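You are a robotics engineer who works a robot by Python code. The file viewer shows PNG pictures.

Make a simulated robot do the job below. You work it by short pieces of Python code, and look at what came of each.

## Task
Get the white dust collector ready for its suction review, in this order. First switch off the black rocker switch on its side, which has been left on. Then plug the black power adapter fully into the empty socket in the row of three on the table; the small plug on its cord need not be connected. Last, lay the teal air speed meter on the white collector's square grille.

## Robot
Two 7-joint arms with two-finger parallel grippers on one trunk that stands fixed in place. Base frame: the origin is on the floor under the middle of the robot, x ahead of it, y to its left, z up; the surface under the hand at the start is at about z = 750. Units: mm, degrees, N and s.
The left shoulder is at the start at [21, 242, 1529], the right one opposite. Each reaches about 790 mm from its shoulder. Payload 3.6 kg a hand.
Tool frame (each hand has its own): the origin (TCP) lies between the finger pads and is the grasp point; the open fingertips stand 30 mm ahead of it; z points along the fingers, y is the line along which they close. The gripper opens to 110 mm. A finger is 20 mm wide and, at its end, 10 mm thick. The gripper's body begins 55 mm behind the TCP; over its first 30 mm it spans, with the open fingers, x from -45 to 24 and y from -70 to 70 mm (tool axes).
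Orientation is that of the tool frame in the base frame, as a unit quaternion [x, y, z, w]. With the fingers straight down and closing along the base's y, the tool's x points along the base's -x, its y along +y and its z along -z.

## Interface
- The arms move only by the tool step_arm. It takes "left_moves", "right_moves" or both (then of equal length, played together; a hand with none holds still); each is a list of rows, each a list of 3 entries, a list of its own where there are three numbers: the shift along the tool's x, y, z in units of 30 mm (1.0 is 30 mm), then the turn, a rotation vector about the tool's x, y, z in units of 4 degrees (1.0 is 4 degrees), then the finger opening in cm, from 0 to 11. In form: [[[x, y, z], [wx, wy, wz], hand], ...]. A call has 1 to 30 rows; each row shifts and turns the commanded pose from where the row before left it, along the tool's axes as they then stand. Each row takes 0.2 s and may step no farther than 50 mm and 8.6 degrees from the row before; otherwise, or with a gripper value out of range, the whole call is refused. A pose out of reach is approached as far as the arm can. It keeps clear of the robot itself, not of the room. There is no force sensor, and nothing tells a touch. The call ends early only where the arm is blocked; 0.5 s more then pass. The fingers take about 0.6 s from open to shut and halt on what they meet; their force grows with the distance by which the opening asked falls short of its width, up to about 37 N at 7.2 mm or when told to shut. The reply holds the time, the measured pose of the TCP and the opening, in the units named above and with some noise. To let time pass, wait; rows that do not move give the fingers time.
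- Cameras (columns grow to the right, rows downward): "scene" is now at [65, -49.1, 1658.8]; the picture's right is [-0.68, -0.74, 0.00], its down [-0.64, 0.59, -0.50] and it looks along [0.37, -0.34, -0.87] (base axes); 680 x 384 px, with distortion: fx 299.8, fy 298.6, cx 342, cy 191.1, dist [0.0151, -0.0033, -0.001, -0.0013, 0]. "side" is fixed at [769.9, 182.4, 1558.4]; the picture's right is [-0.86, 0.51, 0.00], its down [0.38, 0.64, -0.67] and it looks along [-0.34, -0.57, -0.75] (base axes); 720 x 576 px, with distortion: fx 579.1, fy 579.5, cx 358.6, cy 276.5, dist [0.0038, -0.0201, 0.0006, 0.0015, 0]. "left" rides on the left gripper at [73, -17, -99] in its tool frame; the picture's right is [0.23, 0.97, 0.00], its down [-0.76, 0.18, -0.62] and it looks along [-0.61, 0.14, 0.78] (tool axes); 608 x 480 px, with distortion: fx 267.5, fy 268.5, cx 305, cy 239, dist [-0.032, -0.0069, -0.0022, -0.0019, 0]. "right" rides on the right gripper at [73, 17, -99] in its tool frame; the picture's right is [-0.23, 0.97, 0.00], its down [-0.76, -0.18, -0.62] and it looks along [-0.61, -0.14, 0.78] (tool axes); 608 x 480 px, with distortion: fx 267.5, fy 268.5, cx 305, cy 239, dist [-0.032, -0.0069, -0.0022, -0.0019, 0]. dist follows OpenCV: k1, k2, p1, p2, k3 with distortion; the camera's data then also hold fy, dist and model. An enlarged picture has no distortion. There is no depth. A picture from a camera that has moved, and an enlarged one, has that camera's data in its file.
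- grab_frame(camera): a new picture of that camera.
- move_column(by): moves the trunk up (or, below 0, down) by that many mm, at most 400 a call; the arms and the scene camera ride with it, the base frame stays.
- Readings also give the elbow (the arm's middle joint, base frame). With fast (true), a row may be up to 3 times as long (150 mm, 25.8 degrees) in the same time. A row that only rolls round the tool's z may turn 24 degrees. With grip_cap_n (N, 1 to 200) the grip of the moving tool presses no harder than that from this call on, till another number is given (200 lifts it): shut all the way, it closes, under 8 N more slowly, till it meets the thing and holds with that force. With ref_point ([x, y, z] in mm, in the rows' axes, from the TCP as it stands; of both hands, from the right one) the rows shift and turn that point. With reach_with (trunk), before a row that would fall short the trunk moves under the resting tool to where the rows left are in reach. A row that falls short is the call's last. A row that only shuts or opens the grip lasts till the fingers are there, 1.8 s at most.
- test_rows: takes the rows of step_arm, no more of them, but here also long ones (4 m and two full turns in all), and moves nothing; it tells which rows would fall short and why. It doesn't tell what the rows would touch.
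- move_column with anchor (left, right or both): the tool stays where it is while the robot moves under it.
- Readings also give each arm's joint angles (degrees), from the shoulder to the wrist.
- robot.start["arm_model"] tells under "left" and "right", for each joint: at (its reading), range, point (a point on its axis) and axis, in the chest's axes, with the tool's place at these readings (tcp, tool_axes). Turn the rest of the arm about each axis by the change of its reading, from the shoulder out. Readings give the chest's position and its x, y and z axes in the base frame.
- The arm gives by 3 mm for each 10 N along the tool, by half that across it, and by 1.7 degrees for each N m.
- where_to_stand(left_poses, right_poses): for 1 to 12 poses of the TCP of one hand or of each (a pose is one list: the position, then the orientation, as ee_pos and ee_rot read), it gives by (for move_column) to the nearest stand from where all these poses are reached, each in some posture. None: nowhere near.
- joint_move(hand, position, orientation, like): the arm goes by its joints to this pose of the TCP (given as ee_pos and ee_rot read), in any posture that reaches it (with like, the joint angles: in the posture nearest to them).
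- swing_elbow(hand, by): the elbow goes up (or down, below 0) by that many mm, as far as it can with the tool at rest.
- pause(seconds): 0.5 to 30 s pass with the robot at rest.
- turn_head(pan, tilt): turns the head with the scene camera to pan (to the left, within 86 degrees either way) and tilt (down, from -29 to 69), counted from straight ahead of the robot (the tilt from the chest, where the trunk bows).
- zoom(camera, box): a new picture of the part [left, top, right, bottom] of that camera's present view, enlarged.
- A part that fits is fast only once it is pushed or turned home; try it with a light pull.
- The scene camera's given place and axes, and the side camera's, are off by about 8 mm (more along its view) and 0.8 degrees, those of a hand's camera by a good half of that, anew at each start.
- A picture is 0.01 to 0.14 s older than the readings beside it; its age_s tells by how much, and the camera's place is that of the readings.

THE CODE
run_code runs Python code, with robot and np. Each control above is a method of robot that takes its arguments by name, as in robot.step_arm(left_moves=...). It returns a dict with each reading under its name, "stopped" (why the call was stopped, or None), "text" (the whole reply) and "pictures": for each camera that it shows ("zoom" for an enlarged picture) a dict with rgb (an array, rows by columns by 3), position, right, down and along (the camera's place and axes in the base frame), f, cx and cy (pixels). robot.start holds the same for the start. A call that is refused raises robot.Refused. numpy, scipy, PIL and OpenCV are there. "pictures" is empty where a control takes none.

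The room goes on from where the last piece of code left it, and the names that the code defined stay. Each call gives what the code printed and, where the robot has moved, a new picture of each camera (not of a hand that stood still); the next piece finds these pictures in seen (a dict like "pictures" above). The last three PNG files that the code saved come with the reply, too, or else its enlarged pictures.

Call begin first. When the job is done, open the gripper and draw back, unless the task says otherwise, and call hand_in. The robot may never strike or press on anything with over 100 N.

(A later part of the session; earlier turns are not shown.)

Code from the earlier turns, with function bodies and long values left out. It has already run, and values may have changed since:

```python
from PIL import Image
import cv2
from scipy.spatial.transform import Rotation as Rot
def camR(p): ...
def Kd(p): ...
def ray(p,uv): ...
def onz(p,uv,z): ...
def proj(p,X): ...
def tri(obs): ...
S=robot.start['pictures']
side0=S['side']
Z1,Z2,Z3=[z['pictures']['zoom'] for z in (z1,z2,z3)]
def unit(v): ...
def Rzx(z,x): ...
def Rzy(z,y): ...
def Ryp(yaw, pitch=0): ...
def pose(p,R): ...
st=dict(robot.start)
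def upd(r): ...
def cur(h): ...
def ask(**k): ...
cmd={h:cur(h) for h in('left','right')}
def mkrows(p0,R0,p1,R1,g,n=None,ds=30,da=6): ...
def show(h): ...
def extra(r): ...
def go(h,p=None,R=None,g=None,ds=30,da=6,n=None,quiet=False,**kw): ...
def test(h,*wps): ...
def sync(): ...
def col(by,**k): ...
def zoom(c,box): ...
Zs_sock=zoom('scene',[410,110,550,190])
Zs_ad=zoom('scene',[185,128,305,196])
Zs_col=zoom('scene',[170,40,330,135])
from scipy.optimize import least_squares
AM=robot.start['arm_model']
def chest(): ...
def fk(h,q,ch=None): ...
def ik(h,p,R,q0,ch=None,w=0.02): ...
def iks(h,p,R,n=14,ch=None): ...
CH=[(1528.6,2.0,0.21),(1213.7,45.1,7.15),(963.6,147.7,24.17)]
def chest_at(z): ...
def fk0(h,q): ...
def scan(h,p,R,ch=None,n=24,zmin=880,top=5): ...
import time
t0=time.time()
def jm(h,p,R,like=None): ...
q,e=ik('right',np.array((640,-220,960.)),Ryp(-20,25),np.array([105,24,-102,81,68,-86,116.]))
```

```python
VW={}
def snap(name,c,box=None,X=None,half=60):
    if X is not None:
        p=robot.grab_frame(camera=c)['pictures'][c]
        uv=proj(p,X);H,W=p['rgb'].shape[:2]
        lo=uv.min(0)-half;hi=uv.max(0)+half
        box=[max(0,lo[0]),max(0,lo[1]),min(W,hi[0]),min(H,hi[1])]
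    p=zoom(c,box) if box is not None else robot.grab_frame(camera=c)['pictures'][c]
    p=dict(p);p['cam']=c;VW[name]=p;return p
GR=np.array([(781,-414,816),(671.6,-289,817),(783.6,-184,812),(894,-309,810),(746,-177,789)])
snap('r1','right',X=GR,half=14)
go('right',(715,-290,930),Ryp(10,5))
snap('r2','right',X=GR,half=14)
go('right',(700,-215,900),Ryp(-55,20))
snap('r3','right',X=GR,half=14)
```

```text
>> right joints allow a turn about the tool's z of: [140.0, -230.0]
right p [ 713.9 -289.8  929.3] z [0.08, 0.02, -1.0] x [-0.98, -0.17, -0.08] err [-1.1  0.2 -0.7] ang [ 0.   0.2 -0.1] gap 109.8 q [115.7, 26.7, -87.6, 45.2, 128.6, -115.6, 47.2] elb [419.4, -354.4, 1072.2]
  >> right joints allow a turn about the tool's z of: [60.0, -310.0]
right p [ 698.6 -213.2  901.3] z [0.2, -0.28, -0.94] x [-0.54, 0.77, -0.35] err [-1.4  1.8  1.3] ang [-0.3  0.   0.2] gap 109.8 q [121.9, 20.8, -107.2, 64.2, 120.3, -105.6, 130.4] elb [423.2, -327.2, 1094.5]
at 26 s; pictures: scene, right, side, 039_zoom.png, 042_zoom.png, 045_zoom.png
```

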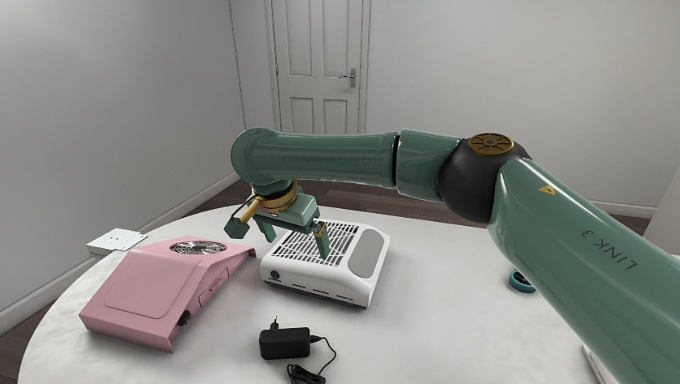

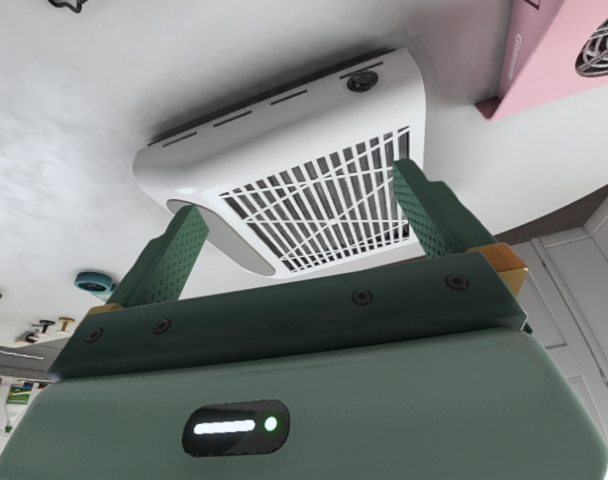

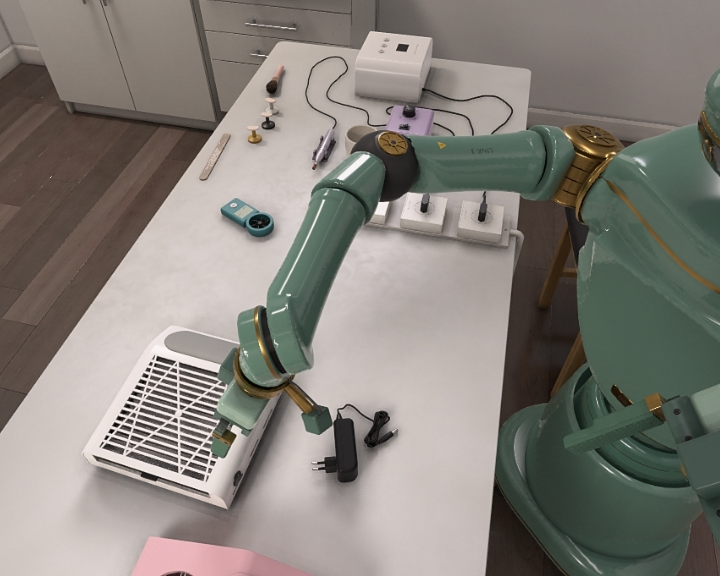

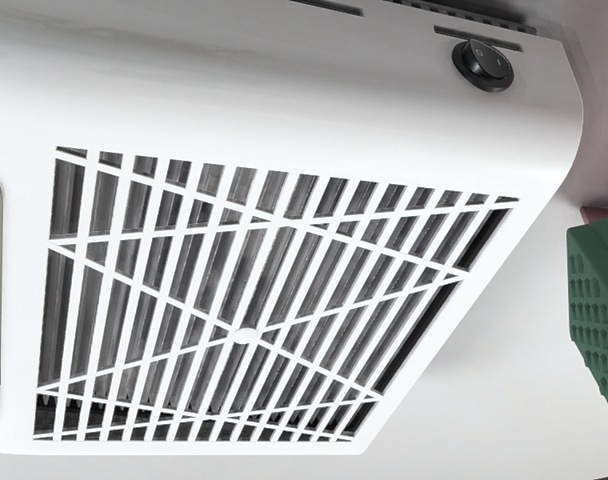

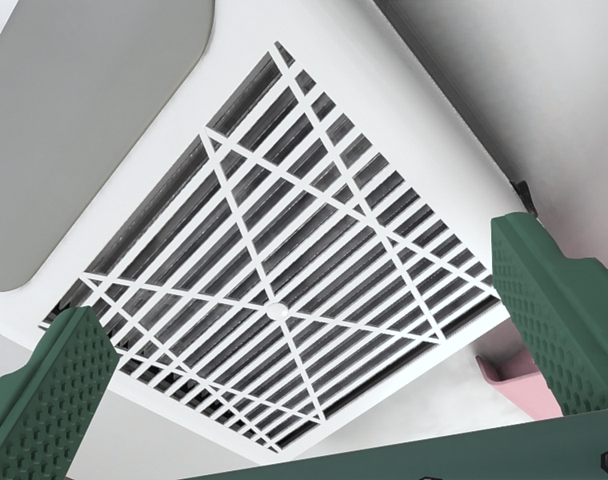

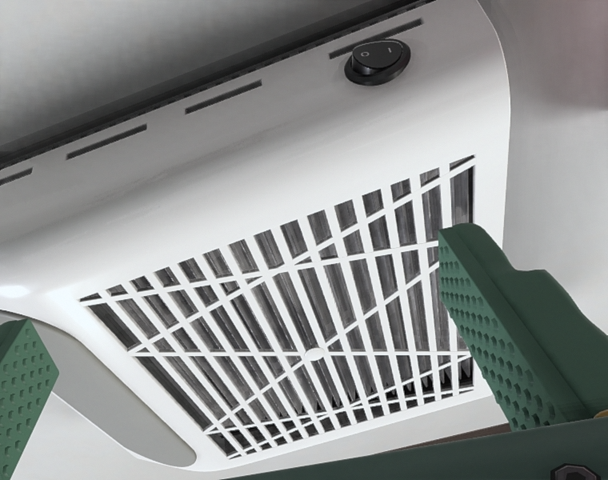

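```python
for n,p,c in [('Z1',Z1,'side'),('Z2',Z2,'side'),('Z3',Z3,'side'),('Zs_col',Zs_col,'scene'),('Zs_ad',Zs_ad,'scene'),('Zs_sock',Zs_sock,'scene'),('r0',S['right'],'right')]:
    VW[n]=dict(p);VW[n]['cam']=c
OBS={}
def ob(v,**pts):
    for k,uv in pts.items(): OBS[(v,k)]=uv
ob('r1',gc=(246,335),gA=(56,147),gB=(519,198),gC=(353,441),gD=(32,440),O=(479,53),I=(498,62))
ob('r2',gc=(277,311),gA=(276,40),gC=(276,452),gD=(38,326))
ob('r3',gc=(314,353),gA=(78,301),gB=(476,154),gD=(226,459),O=(365,54),I=(390,50))
ob('Z1',gc=(330,286),gD=(264,123),gA=(533,198),gB=(411,474),gC=(112,379))
ob('Zs_col',gc=(304,135),gD=(449,57),gA=(389,232),gB=(147,222),gC=(229,53))
ob('Z3',ha=(152.5,237.5),hb=(145,260),s1=(94,190),s2=(239,212),s3=(208,311),s4=(58,287))
ob('Zs_sock',ha=(281.5,134.5),hb=(243.5,132.5),s1=(331,75),s2=(361,203),s3=(190,195),s4=(169,68))
ob('r0',ha=(106.5,186.3),hb=(120,193))
ob('Z2',pt=(118,406),rt=(270,126),dc=(594,218));ob('Zs_ad',pt=(213,86),rt=(424,139),dc=(401,346))
CAL={c:np.zeros(6) for c in('side','scene','left','right')}
def fix(p,c=None,d=None):
    c=c or p['cam'];d=CAL[c] if d is None else d
    R=camR(p);q=dict(p);q['position']=np.array(p['position'])+R@d[:3]
    R2=R@Rot.from_rotvec(np.radians(d[3:])).as_matrix();q['right'],q['down'],q['along']=R2.T;return q
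PT={}
def ba(verbose=True):
    names=sorted({k for v,k in OBS if sum(1 for v2,k2 in OBS if k2==k)>1});cams=list(CAL)
    views=sorted({v for v,k in OBS if k in names})
    X0=[tri([(fix(VW[v]),uv) for (v,k2),uv in OBS.items() if k2==k])[0] for k in names]
    x0=np.r_[np.concatenate([CAL[c] for c in cams]),np.zeros(6*len(views)),np.ravel(X0)]
    nv=24+6*len(views)
    def f(x,pr=False):
        res=[];P=x[nv:].reshape(-1,3)
        for i,c in enumerate(cams):
            s=(1 if c in('side','scene') else .55)
            res+=list(x[6*i:6*i+6]/(np.array([5,5,8,.5,.5,.5])*s))
        for j,v in enumerate(views):
            c=VW[v]['cam'];i=cams.index(c);dv=x[24+6*j:30+6*j]
            res+=list(dv/(np.array([.5,.5,.5,.08,.08,.08])*(0.02 if c=='side' else 1)))
            p=fix(VW[v],d=x[6*i:6*i+6]+dv)
            ks=[k for v2,k in OBS if v2==v and k in names]
            e=proj(p,[P[names.index(k)] for k in ks])-np.array([OBS[v,k] for k in ks])
            if pr: print(v,{k:np.round(a,1).tolist() for k,a in zip(ks,e) if np.abs(a).max()>1.5})
            res+=list(e.ravel()/1.0)
        return np.array(res)
    s=least_squares(f,x0,loss='soft_l1',f_scale=2,max_nfev=30)
    for i,c in enumerate(cams): CAL[c]=s.x[6*i:6*i+6];print(c,np.round(CAL[c],2).tolist())
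    f(s.x,True)
    for k,X in zip(names,s.x[nv:].reshape(-1,3)):
        PT[k]=X
        if verbose: print(k,X)
ba()
```

```text
side [-2.89, -1.4, 1.85, 0.11, 0.15, 0.56]
scene [-2.43, -3.18, 11.0, 0.15, 0.09, -0.56]
left [-0.0, -0.0, -0.0, -0.0, -0.0, 0.0]
right [5.42, -0.48, -2.91, 0.06, 0.39, 0.03]
Z1 {'gA': [1.8, 0.2], 'gB': [-1.9, -0.7]}
Z2 {}
Z3 {}
Zs_ad {}
Zs_col {'gA': [0.2, -1.5]}
Zs_sock {}
r0 {}
r1 {'gB': [2.4, -0.0]}
r2 {'gC': [2.0, 0.2]}
r3 {'gA': [0.0, -1.9]}
I [ 749.2 -179.   786.8]
O [ 741.9 -182.8  787.4]
dc [ 509.8 -143.3  752.9]
gA [ 670.3 -289.8  821. ]
gB [ 783.8 -188.2  811.4]
gC [ 892.3 -310.5  812.4]
gD [ 778.2 -411.6  822.3]
gc [ 781.8 -300.1  816.6]
ha [ 274.1 -594.2  779.1]
hb [ 287.4 -580.9  779.2]
pt [ 650.4 -152.7  779.6]
rt [ 575.7 -204.9  770.8]
s1 [ 280.5 -645.2  779.7]
s2 [ 222.5 -587.2  779.4]
s3 [ 281.  -529.1  779.4]
s4 [ 338.8 -585.9  780.4]
at 26 s; pictures: none, as the robot has not moved
```

```python
m=unit((0.667,-0.745,0));sd=unit((0.745,0.667,0))
Rp=Ryp(-25,42)
print(Rp)
tipc=np.array([-8,-7,30.])   # leading corner of closed fingers (tool)
go('right',(690,-190,920),Ryp(-35,30),g=0)
P=PT['O']-m*45+np.array([0,0,10])-Rp@tipc
print(P, 'cam at',P+Rp@np.array([73,17,-99]))
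go('right',P,Rp)
snap('r4','right',X=[PT['O'],cur('right')[0]+Rp@np.array([0,0,30])],half=45)
snap('s4','side',X=[PT['O'],cur('right')[0]+Rp@np.array([0,0,30])],half=35)
snap('c4','scene',X=[PT['O'],cur('right')[0]+Rp@np.array([0,0,30])],half=35)
```

```text
[[-0.7  0.4  0.6]
 [ 0.3  0.9 -0.3]
 [-0.7  0.  -0.7]]
  >> right joints allow a turn about the tool's z of: [50.0, -300.0]
right p [ 691.4 -189.5  919.9] z [0.41, -0.29, -0.87] x [-0.71, 0.5, -0.5] err [ 1.4  0.5 -0.1] ang [-0.   0.1  0. ] gap 0.0 q [123.9, 24.7, -105.4, 80.1, 106.9, -101.0, 122.2] elb [415.8, -348.7, 1107.3]
[ 691.3 -132.   814.4] cam at [589.2 -65.6 839.1]
  >> right joints allow a turn about the tool's z of: [40.0, -300.0]
right p [ 689.1 -130.4  814.5] z [0.6, -0.28, -0.75] x [-0.68, 0.31, -0.67] err [-2.2  1.6  0.1] ang [-0.1  0.3  0.2] gap 0.0 q [113.6, 18.1, -112.0, 85.9, 80.4, -90.3, 130.3] elb [436.5, -313.7, 1052.3]
at 29 s; pictures: scene, right, side, 050_zoom.png, 052_zoom.png, 054_zoom.png
```

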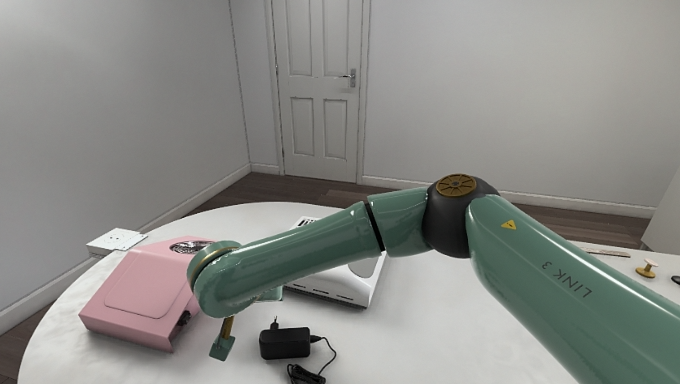

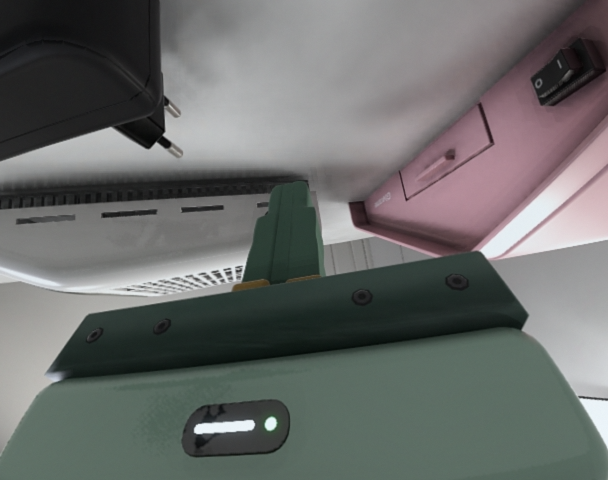

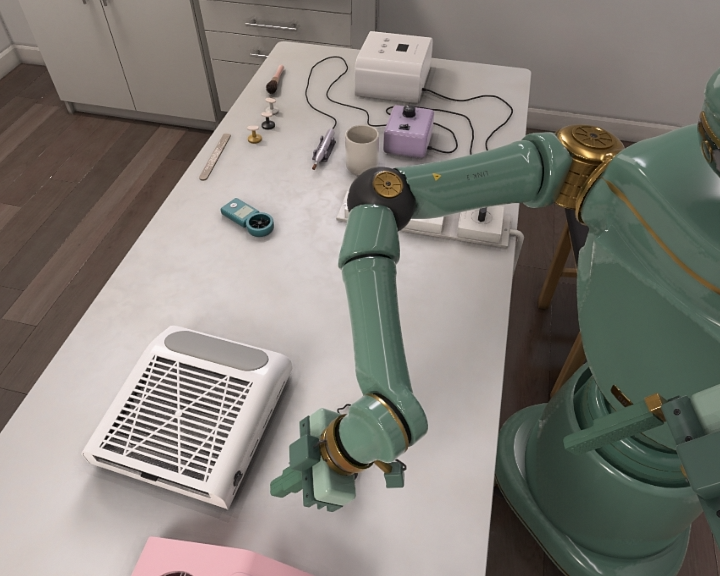

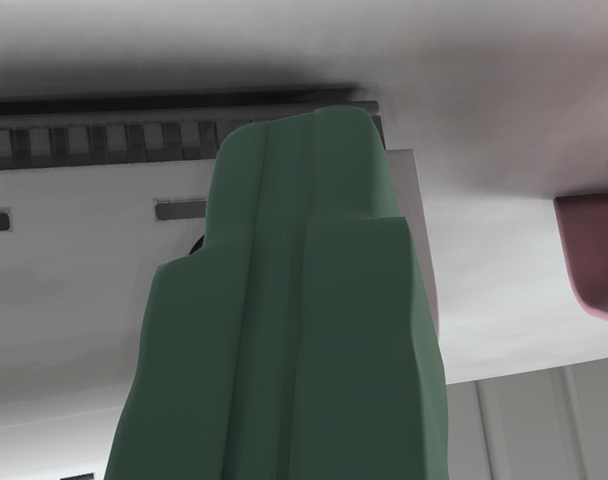

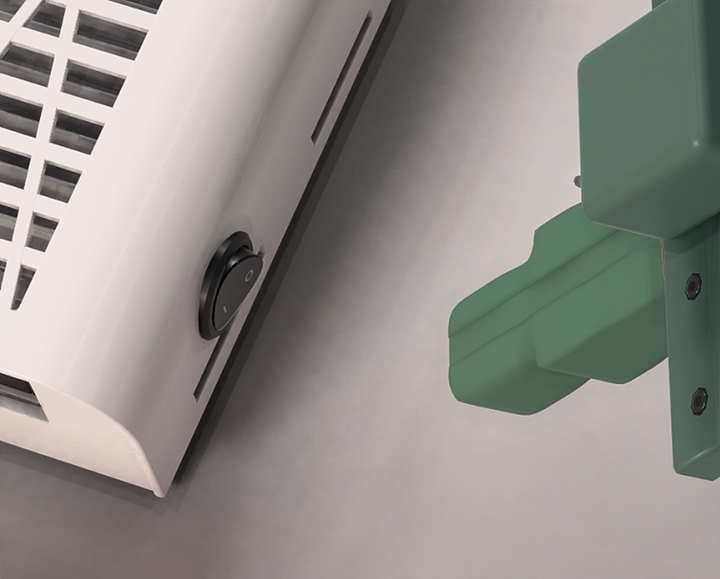

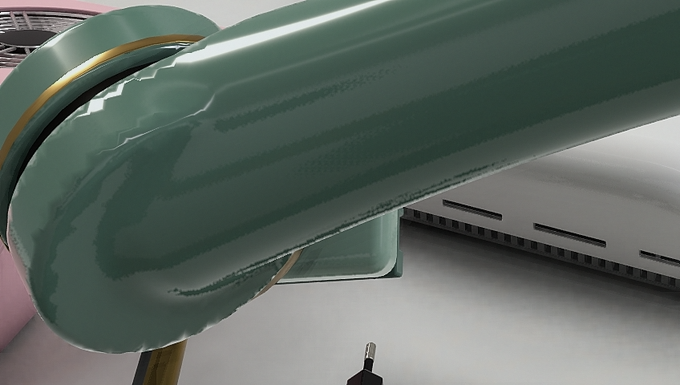

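```python
from PIL import ImageDraw
def overlay(name,segs=(),pts=(),fn=None,gain=1.0):
    p=fix(VW[name]);a=p['rgb']
    if gain!=1.0: a=(255*(a/255.)**(1/gain)).astype(np.uint8)
    im=Image.fromarray(a);d=ImageDraw.Draw(im)
    for a,b in segs:
        u=proj(p,[a,b]);d.line([tuple(u[0]),tuple(u[1])],fill=(255,255,0),width=1)
    for X in pts:
        u=proj(p,[X])[0];d.ellipse([u[0]-2,u[1]-2,u[0]+2,u[1]+2],outline=(255,0,0))
    im.save(fn or name+'_ov.png')
def boxsegs(p,R,lo,hi):
    import itertools
    c=list(itertools.product(*zip(lo,hi)));s=[]
    for a,b in itertools.combinations(c,2):
        if sum(x!=y for x,y in zip(a,b))==1:s.append((p+R@np.array(a),p+R@np.array(b)))
    return s
def rd(h,n=4):
    ps=[];qs=[]
    for i in range(n):
        upd(robot.pause(seconds=0.5));ps.append(st[h+'_ee_pos']);qs.append(st[h+'_ee_rot'])
    return np.array(ps),Rot.from_quat(qs).mean().as_matrix()
ps,Rm=rd('right',5);print(ps)
sg=boxsegs(ps.mean(0),Rm,(-10,-10,0),(10,10,30))
overlay('r4',sg,[PT['O'],PT['I']]);overlay('s4',sg,[PT['O'],PT['I']])
```

```text
[[ 688.9 -130.5  814.6]
 [ 689.  -130.6  814.6]
 [ 689.  -130.6  814.6]
 [ 689.  -130.6  814.6]
 [ 689.  -130.6  814.6]]
at 32 s; pictures: scene, side, r4_ov.png, s4_ov.png
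```

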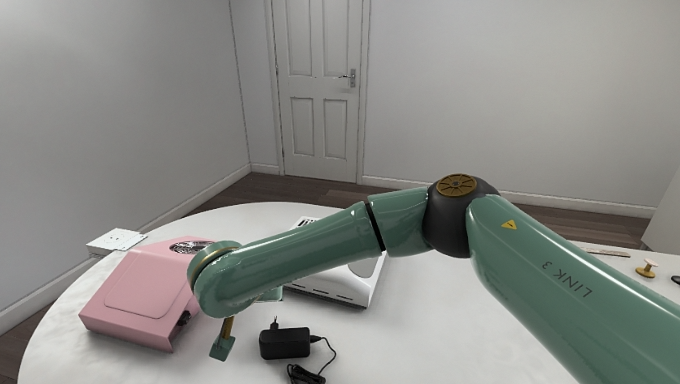

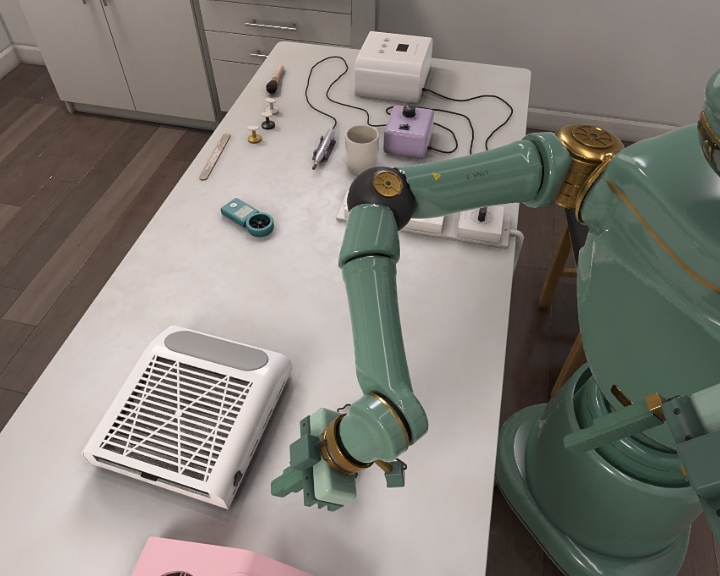

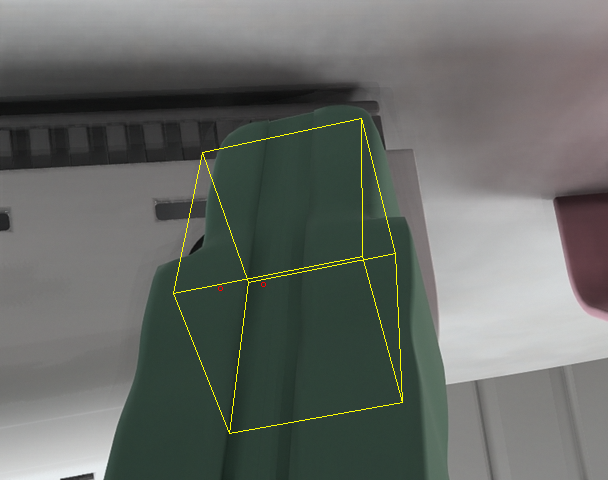

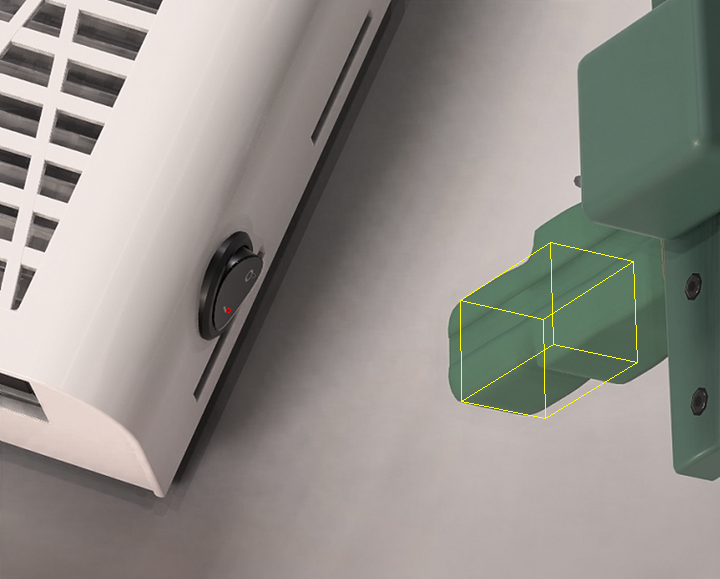

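```python
def fine(h,p,R=None,it=2,tol=0.5,ds=10,**kw):
    # closed-loop approach in free air
    p=np.array(p,float);Rt=cmd[h][1] if R is None else R
    go(h,p+(cmd[h][0]-cur(h)[0] if np.linalg.norm(cmd[h][0]-cur(h)[0])<5 and np.linalg.norm(p-cur(h)[0])<15 else 0),Rt,ds=ds,quiet=True,**kw)
    for i in range(it):
        e=p-cur(h)[0]
        if np.linalg.norm(e)<tol or np.linalg.norm(e)>6:break
        go(h,cmd[h][0]+e,None,n=2,quiet=True)
    print(h,'at',cur(h)[0],'off',cur(h)[0]-p,'ang',np.degrees(Rot.from_matrix(cur(h)[1]@Rt.T).as_rotvec()),'gap',st[h+'_finger_gap'])
L=np.array([-10,-6.5,31.5])
T=PT['O']-sd*1.5
fine('right',T-m*8-Rp@L,Rp)
snap('s5','side',X=[PT['O']],half=48)
snap('r5','right',X=[PT['O']],half=55)
```

```text
>> right joints allow a turn about the tool's z of: [50.0, -300.0]
  >> right joints allow a turn about the tool's z of: [50.0, -300.0]
  >> right joints allow a turn about the tool's z of: [50.0, -300.0]
right at [ 712.3 -162.   804.8] off [-0.1 -2.1  0.7] ang [-0.   0.4  0.1] gap 0.0
at 34 s; pictures: scene, right, side, 066_zoom.png, 068_zoom.png
```

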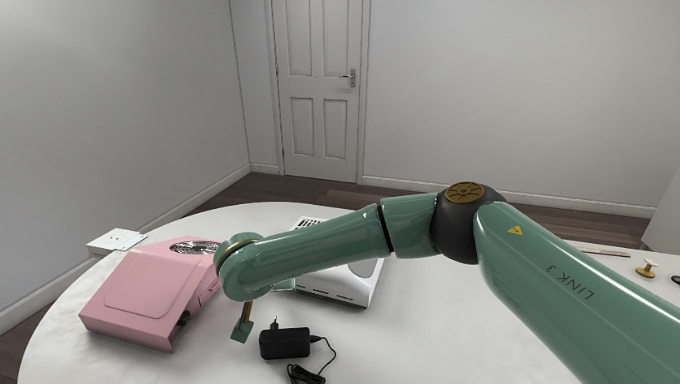

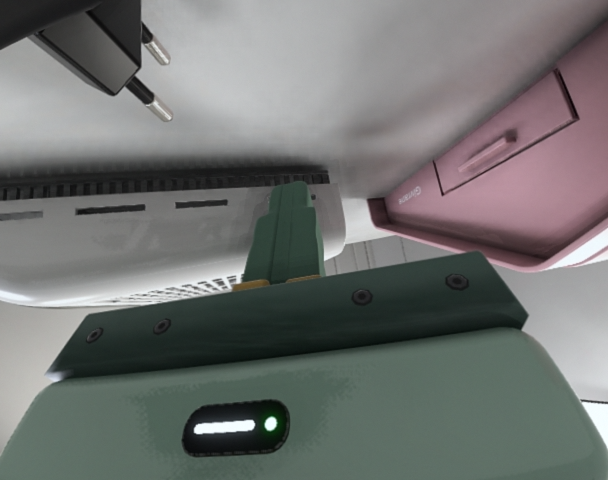

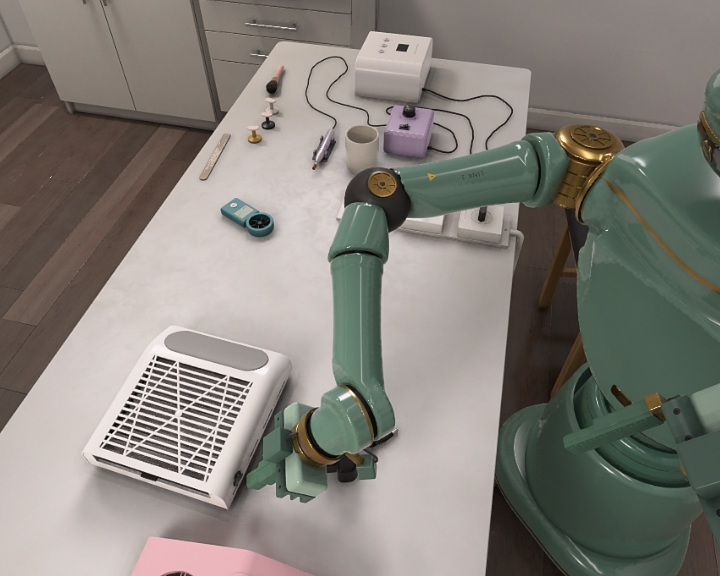

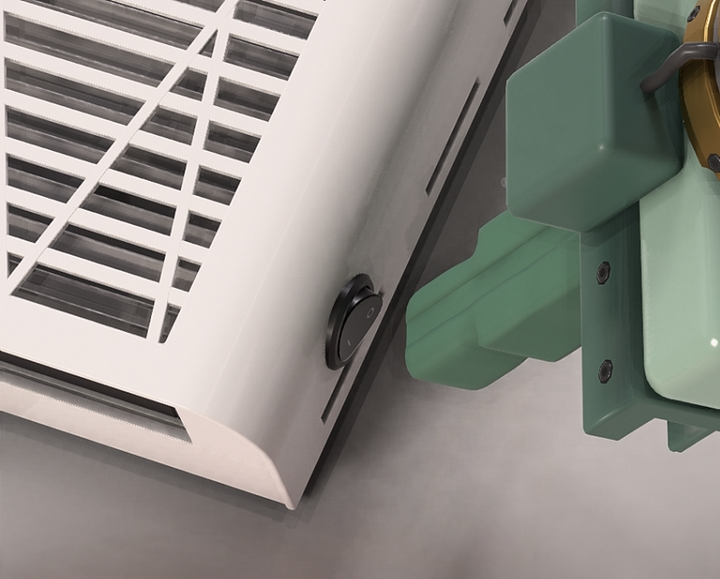

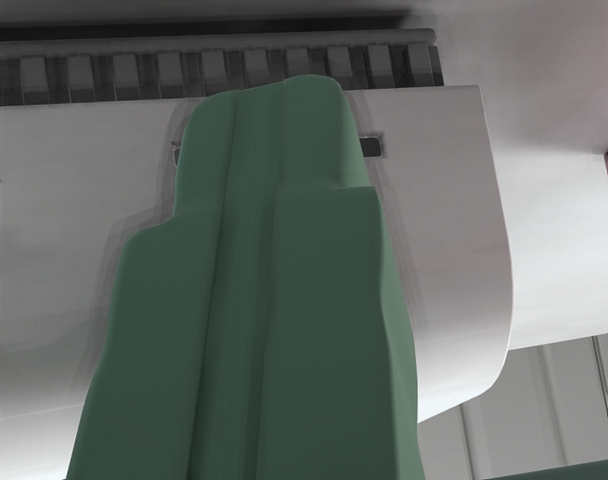

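```python
def extra(r):
    for l in r['text'].split('\n'):
        if not l.startswith(('t:','left_','right_','trunk travel','chest','head pan')) and 'joints allow' not in l: print('  >>',l)
    if r['stopped']: print('  STOPPED',r['stopped'])
def lead():
    p,R=cur('right');d=p+R@L-PT['O'];print('lead m,sd,z',np.array([d@m,d@sd,d[2]]))
lead()
ims=[]
base=cmd['right'][0].copy()
for d in (4,6.5,9):
    go('right',base+m*d+sd*0.7,n=3,quiet=True);lead()
    ims.append(snap('t','side',box=[212,452,272,506])['rgb'])
def tile(ims,fn='tile.png',w=None,gain=1.0):
    hs=min(i.shape[0] for i in ims)
    a=np.hstack([cv2.resize(i,(int(i.shape[1]*hs/i.shape[0]),hs)) for i in ims])
    if gain!=1.0:a=(255*(a/255.)**(1/gain)).astype(np.uint8)
    Image.fromarray(a).save(fn)
tile(ims)
```

```text
lead m,sd,z [-6.6 -3.   0.5]
lead m,sd,z [-2.5 -0.2  2.1]
lead m,sd,z [-0.6 -0.6  0.7]
lead m,sd,z [ 1.8 -2.   2.3]
at 37 s; pictures: scene, right, side
```

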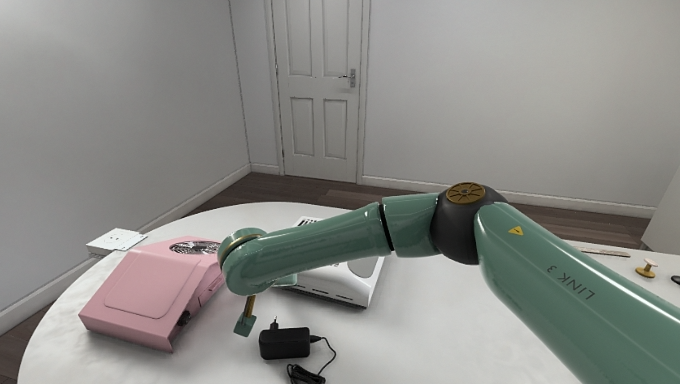

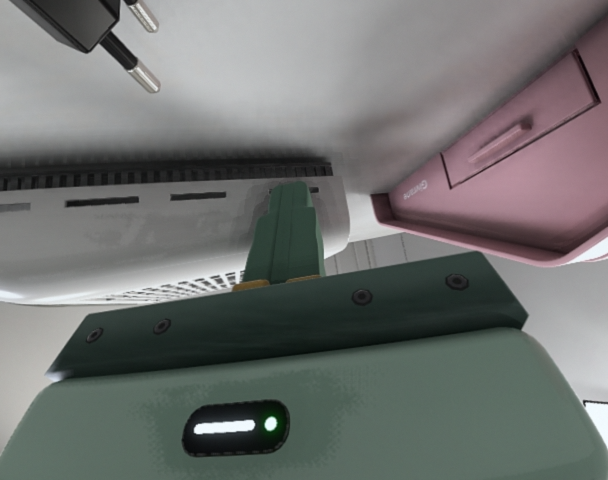

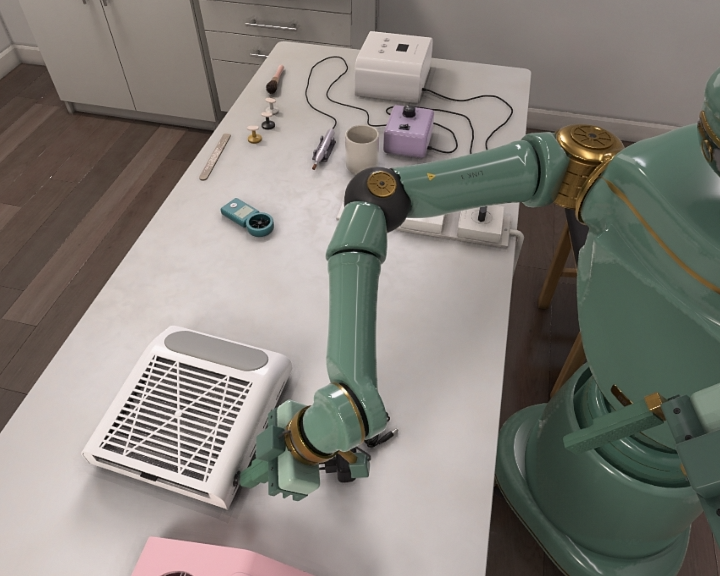

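View /workdir/runs/start0/tile.png

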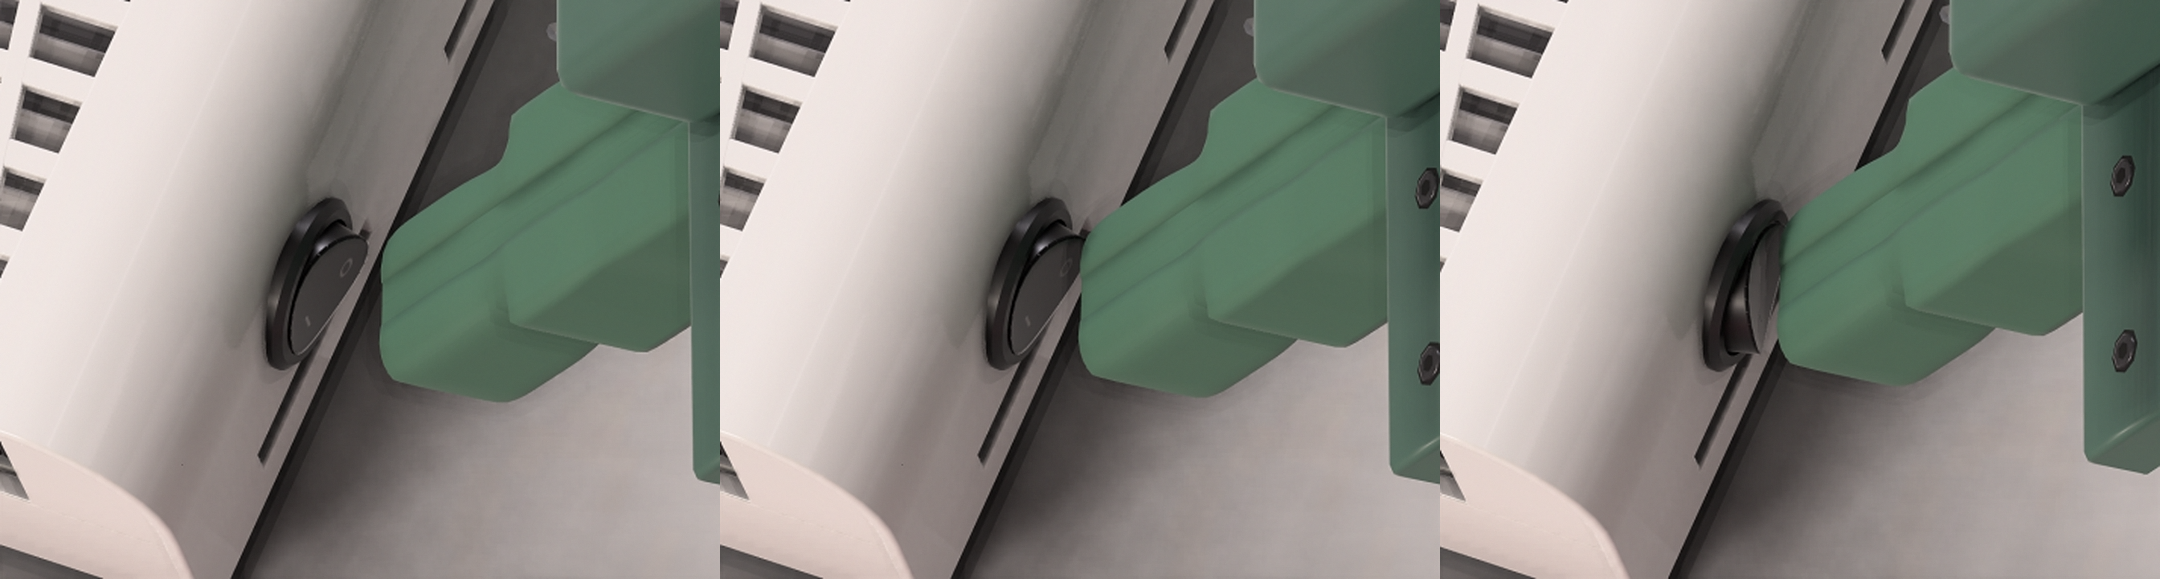

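```python
go('right',cmd['right'][0]-m*15+np.array([0,0,5]),ds=8,quiet=True)
go('right',(690,-170,900),Ryp(-40,25),g=11)
snap('s6','side',box=[212,452,272,506])
snap('r6','right',X=[PT['O']],half=40)
snap('c6','scene',X=[PT['O']],half=30)
```

```text
right p [ 689.3 -169.1  901.2] z [0.32, -0.27, -0.91] x [-0.69, 0.58, -0.42] err [-0.7  0.9  1.2] ang [0.1 0.  0. ] gap 110.0 q [121.9, 20.2, -105.8, 74.0, 112.2, -101.9, 125.3] elb [424.2, -322.7, 1101.0]
at 39 s; pictures: scene, right, side, 079_zoom.png, 081_zoom.png, 083_zoom.png
```

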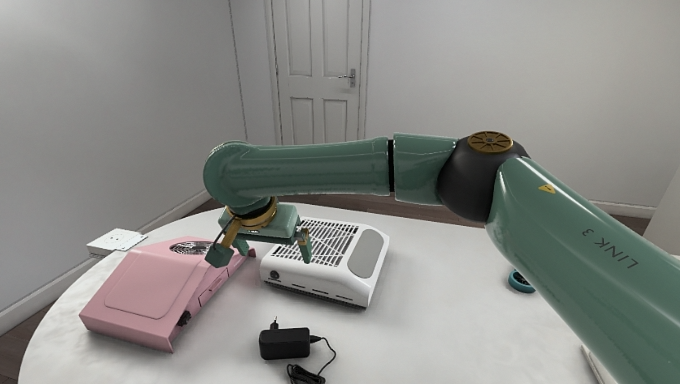

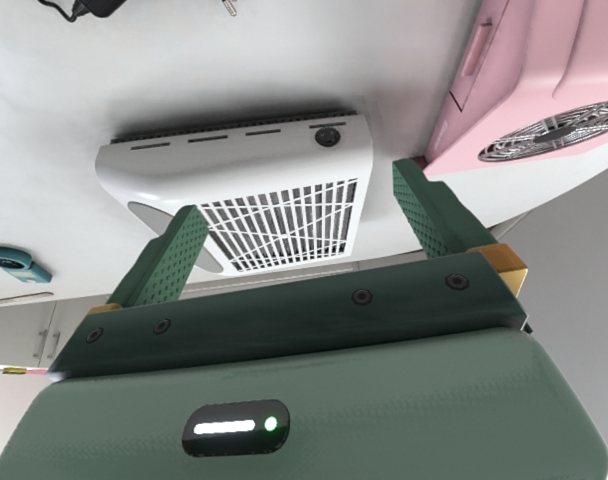

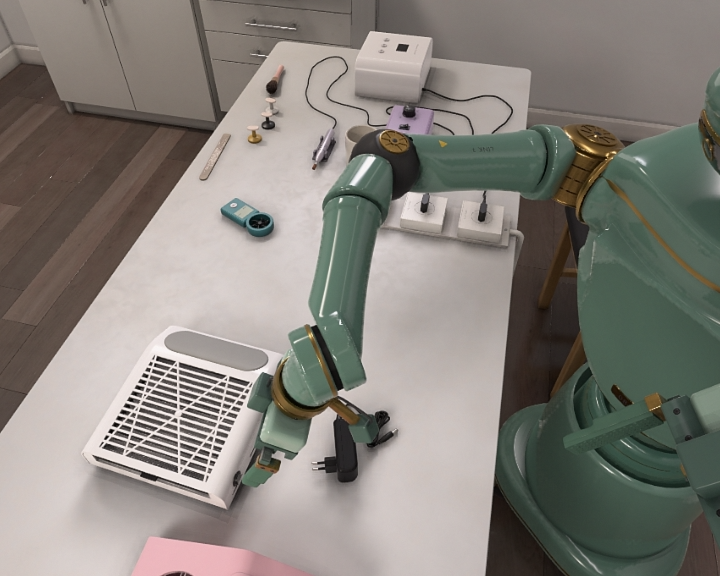

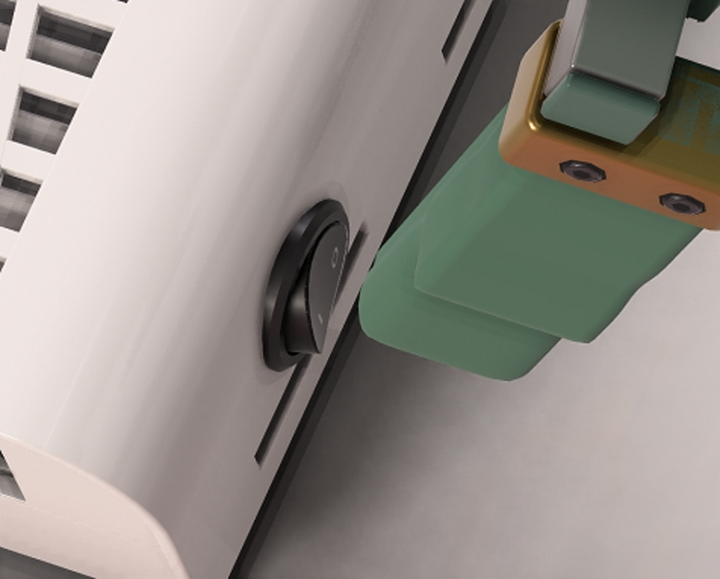

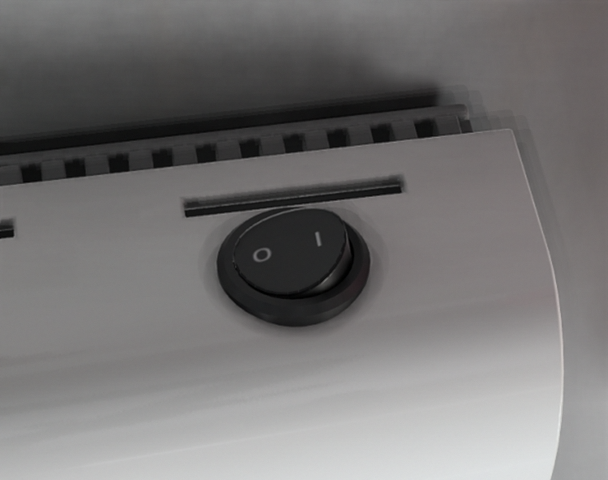

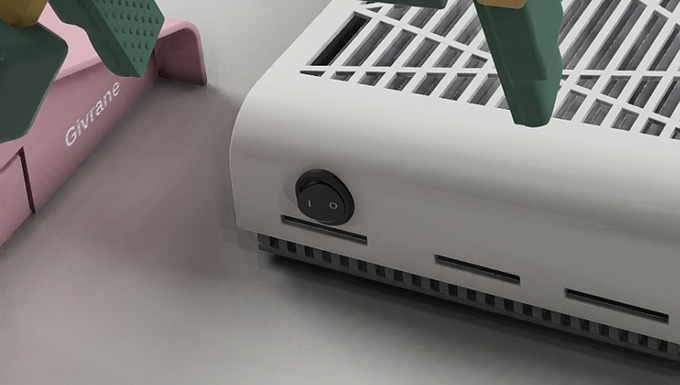

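```python
AD=np.array([PT['pt'],PT['rt'],PT['dc'],(600,-115,750),(600,-115,790)])
go('right',(600,-160,890),Ryp(-30,-10))
snap('r7','right',X=AD,half=25)
go('right',(590,-170,870),Ryp(55,0))
snap('r8','right',X=AD,half=25)
go('right',(570,-175,870),Ryp(-90,-10))
snap('r9','right',X=AD,half=25)
for n in('r7','r8','r9'): overlay(n,gain=1.8)
```

```text
right p [ 601.2 -158.2  890.6] z [-0.15, 0.08, -0.98] x [-0.85, 0.49, 0.17] err [1.2 1.8 0.6] ang [-0.2  0.  -0. ] gap 110.0 q [118.7, 29.1, -99.2, 77.6, 145.2, -110.1, 113.1] elb [411.6, -369.1, 1083.9]
right p [ 590.8 -168.4  871.1] z [-0.0, 0.0, -1.0] x [-0.57, -0.82, -0.0] err [0.8 1.6 1.1] ang [ 0.2  0.2 -0.1] gap 110.0 q [105.3, 33.4, -81.3, 89.7, 129.0, -120.2, 42.1] elb [407.4, -390.9, 1025.7]
right p [ 571.3 -174.6  870.7] z [-0.0, 0.18, -0.98] x [0.0, 0.98, 0.18] err [1.3 0.4 0.7] ang [ 0.2  0.2 -0.1] gap 110.0 q [123.6, 40.5, -106.5, 97.1, 133.1, -88.4, 169.1] elb [380.7, -424.9, 1089.7]
at 50 s; pictures: scene, right, side, r7_ov.png, r8_ov.png, r9_ov.png
```

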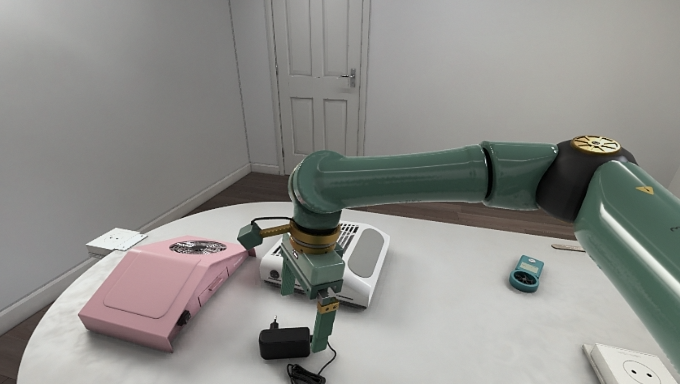

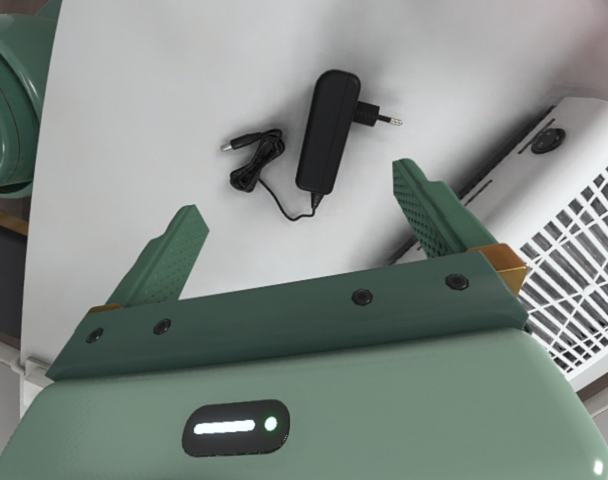

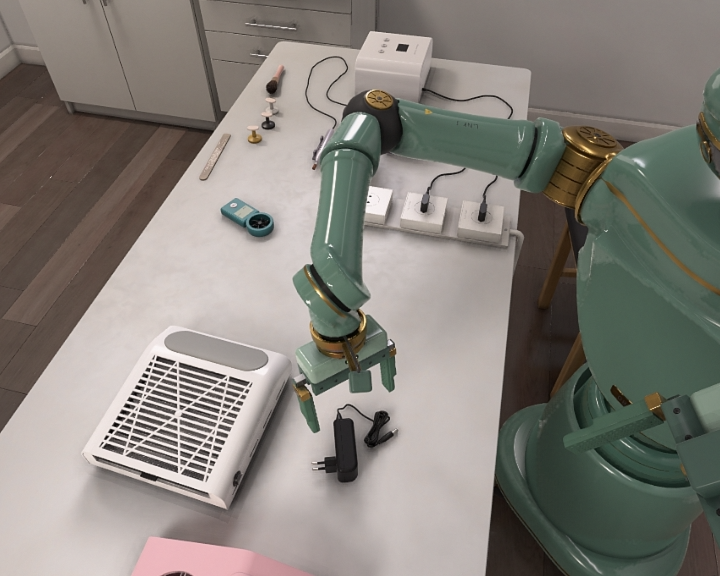

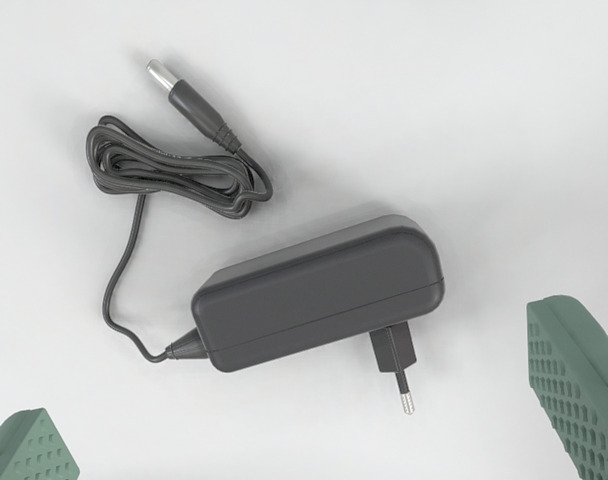

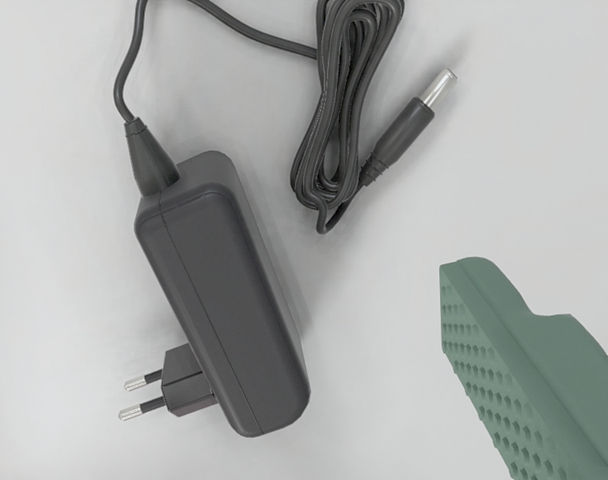

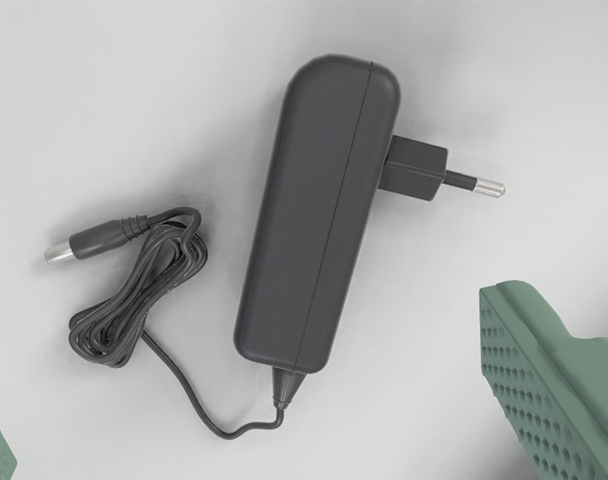

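```python
ob('r7',pt=(410,414),rt=(167,353),dc=(151,63),ridge=(399,370))
ob('r8',pt=(119,415),pb=(125,387),rt=(132,123),dc=(450,73),ridge=(167,410))
ob('r9',pt=(505,191),rt=(281,406),dc=(46,256),ridge=(445,173))
ob('Z2',pt=(118,406),pb=(123,437),ridge=(193,385))
ob('Zs_ad',ridge=(211,109))
SK=np.array([PT[k] for k in('s1','s2','s3','s4')])
go('right',(570,-230,930),Ryp(-50,0),quiet=True)
test('right',((380,-500,930),Ryp(-43,0)),((290,-596,880),Ryp(-43,0)),((281,-588,820),Ryp(-43,0)))
ba()
```

```text
every row is in reach
side [-0.96, -3.16, -4.25, 0.15, 0.13, 0.58]
scene [-1.64, -2.36, 7.03, 0.26, 0.07, -0.65]
left [0.0, -0.0, -0.0, 0.0, 0.0, -0.0]
right [5.42, 2.13, -6.0, 0.05, 0.42, 0.17]
Z1 {'gB': [-2.7, -0.9]}
Z2 {}
Z3 {}
Zs_ad {'rt': [-0.4, -1.5], 'dc': [0.0, 1.6]}
Zs_col {}
Zs_sock {}
r0 {}
r1 {'gB': [2.1, -0.2]}
r2 {'gC': [2.4, 0.2]}
r3 {'gA': [0.1, -1.8]}
r7 {}
r8 {}
r9 {}
I [ 749.1 -178.   789.7]
O [ 741.9 -181.8  790.3]
dc [ 508.3 -142.4  754.7]
gA [ 669.8 -289.3  823.8]
gB [ 783.9 -187.3  814.3]
gC [ 892.7 -310.   815.4]
gD [ 778.  -411.4  825.3]
gc [ 781.7 -299.6  819.6]
ha [ 273.2 -592.6  784.3]
hb [ 286.5 -579.4  784.3]
pb [ 649.5 -151.4  763.3]
pt [ 649.5 -151.7  781.7]
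ridge [ 632.1 -143.1  789.6]
rt [ 574.8 -203.8  773.8]
s1 [ 279.6 -643.5  785. ]
s2 [ 221.5 -585.5  784.7]
s3 [ 279.9 -527.6  784.3]
s4 [ 337.9 -584.6  785.3]
at 52 s; pictures: scene, right, side
```

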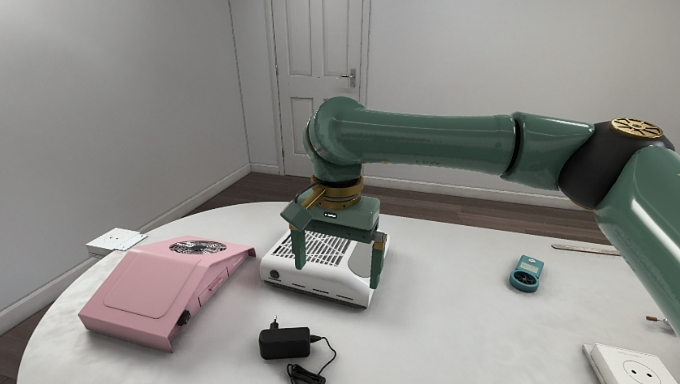

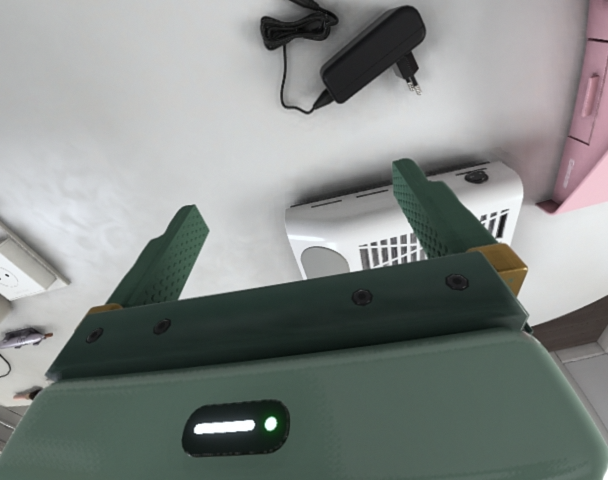

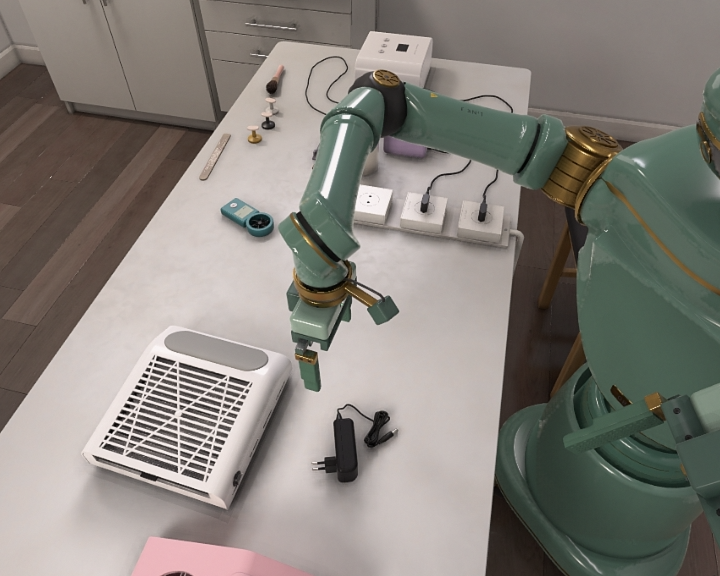

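```python
VW['side0']=dict(side0);VW['side0']['cam']='side'
print('mug base',onz(fix(VW['side0']),(361.5,163),750),'mug top',[onz(fix(VW['side0']),(362,134),z) for z in(830,840,850)])
go('right',(380,-500,930),Ryp(-43,0),quiet=True)
go('right',(300,-600,900),Ryp(-43,0))
snap('r10','right',X=SK,half=20)
snap('r10f','right')
go('right',(300,-575,890),Ryp(-90,0))
snap('r11','right',X=SK,half=20)
go('right',(310,-560,890),Ryp(10,-10))
snap('r12','right',X=SK,half=20)
```

```text
mug base [ 205.7 -736.5  750. ] mug top [array([ 206.2, -733.4,  830. ]), array([ 213.9, -721. ,  840. ]), array([ 221.6, -708.5,  850. ])]
right p [ 300.3 -598.6  900.5] z [-0.0, 0.0, -1.0] x [-0.73, 0.68, 0.0] err [0.3 1.4 0.5] ang [ 0.1  0.1 -0.1] gap 110.0 q [124.3, 114.8, -88.3, 108.1, 141.0, -137.7, 88.4] elb [27.7, -537.7, 999.9]
right p [ 300.1 -574.2  889.9] z [-0.0, 0.01, -1.0] x [0.01, 1.0, 0.01] err [ 0.1  0.8 -0.1] ang [ 0.4  0.2 -0.3] gap 110.0 q [108.8, 116.7, -80.4, 113.7, 137.2, -123.5, 130.5] elb [19.4, -534.5, 1032.0]
right p [ 309.6 -559.9  890.4] z [-0.17, -0.03, -0.98] x [-0.97, -0.17, 0.17] err [-0.4  0.1  0.4] ang [0.1 0.  0.1] gap 110.0 q [109.7, 109.0, -83.3, 113.3, 144.2, -137.9, 46.4] elb [55.3, -549.5, 1035.8]
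at 62 s; pictures: scene, right, side, 101_zoom.png, 105_zoom.png, 108_zoom.png
```

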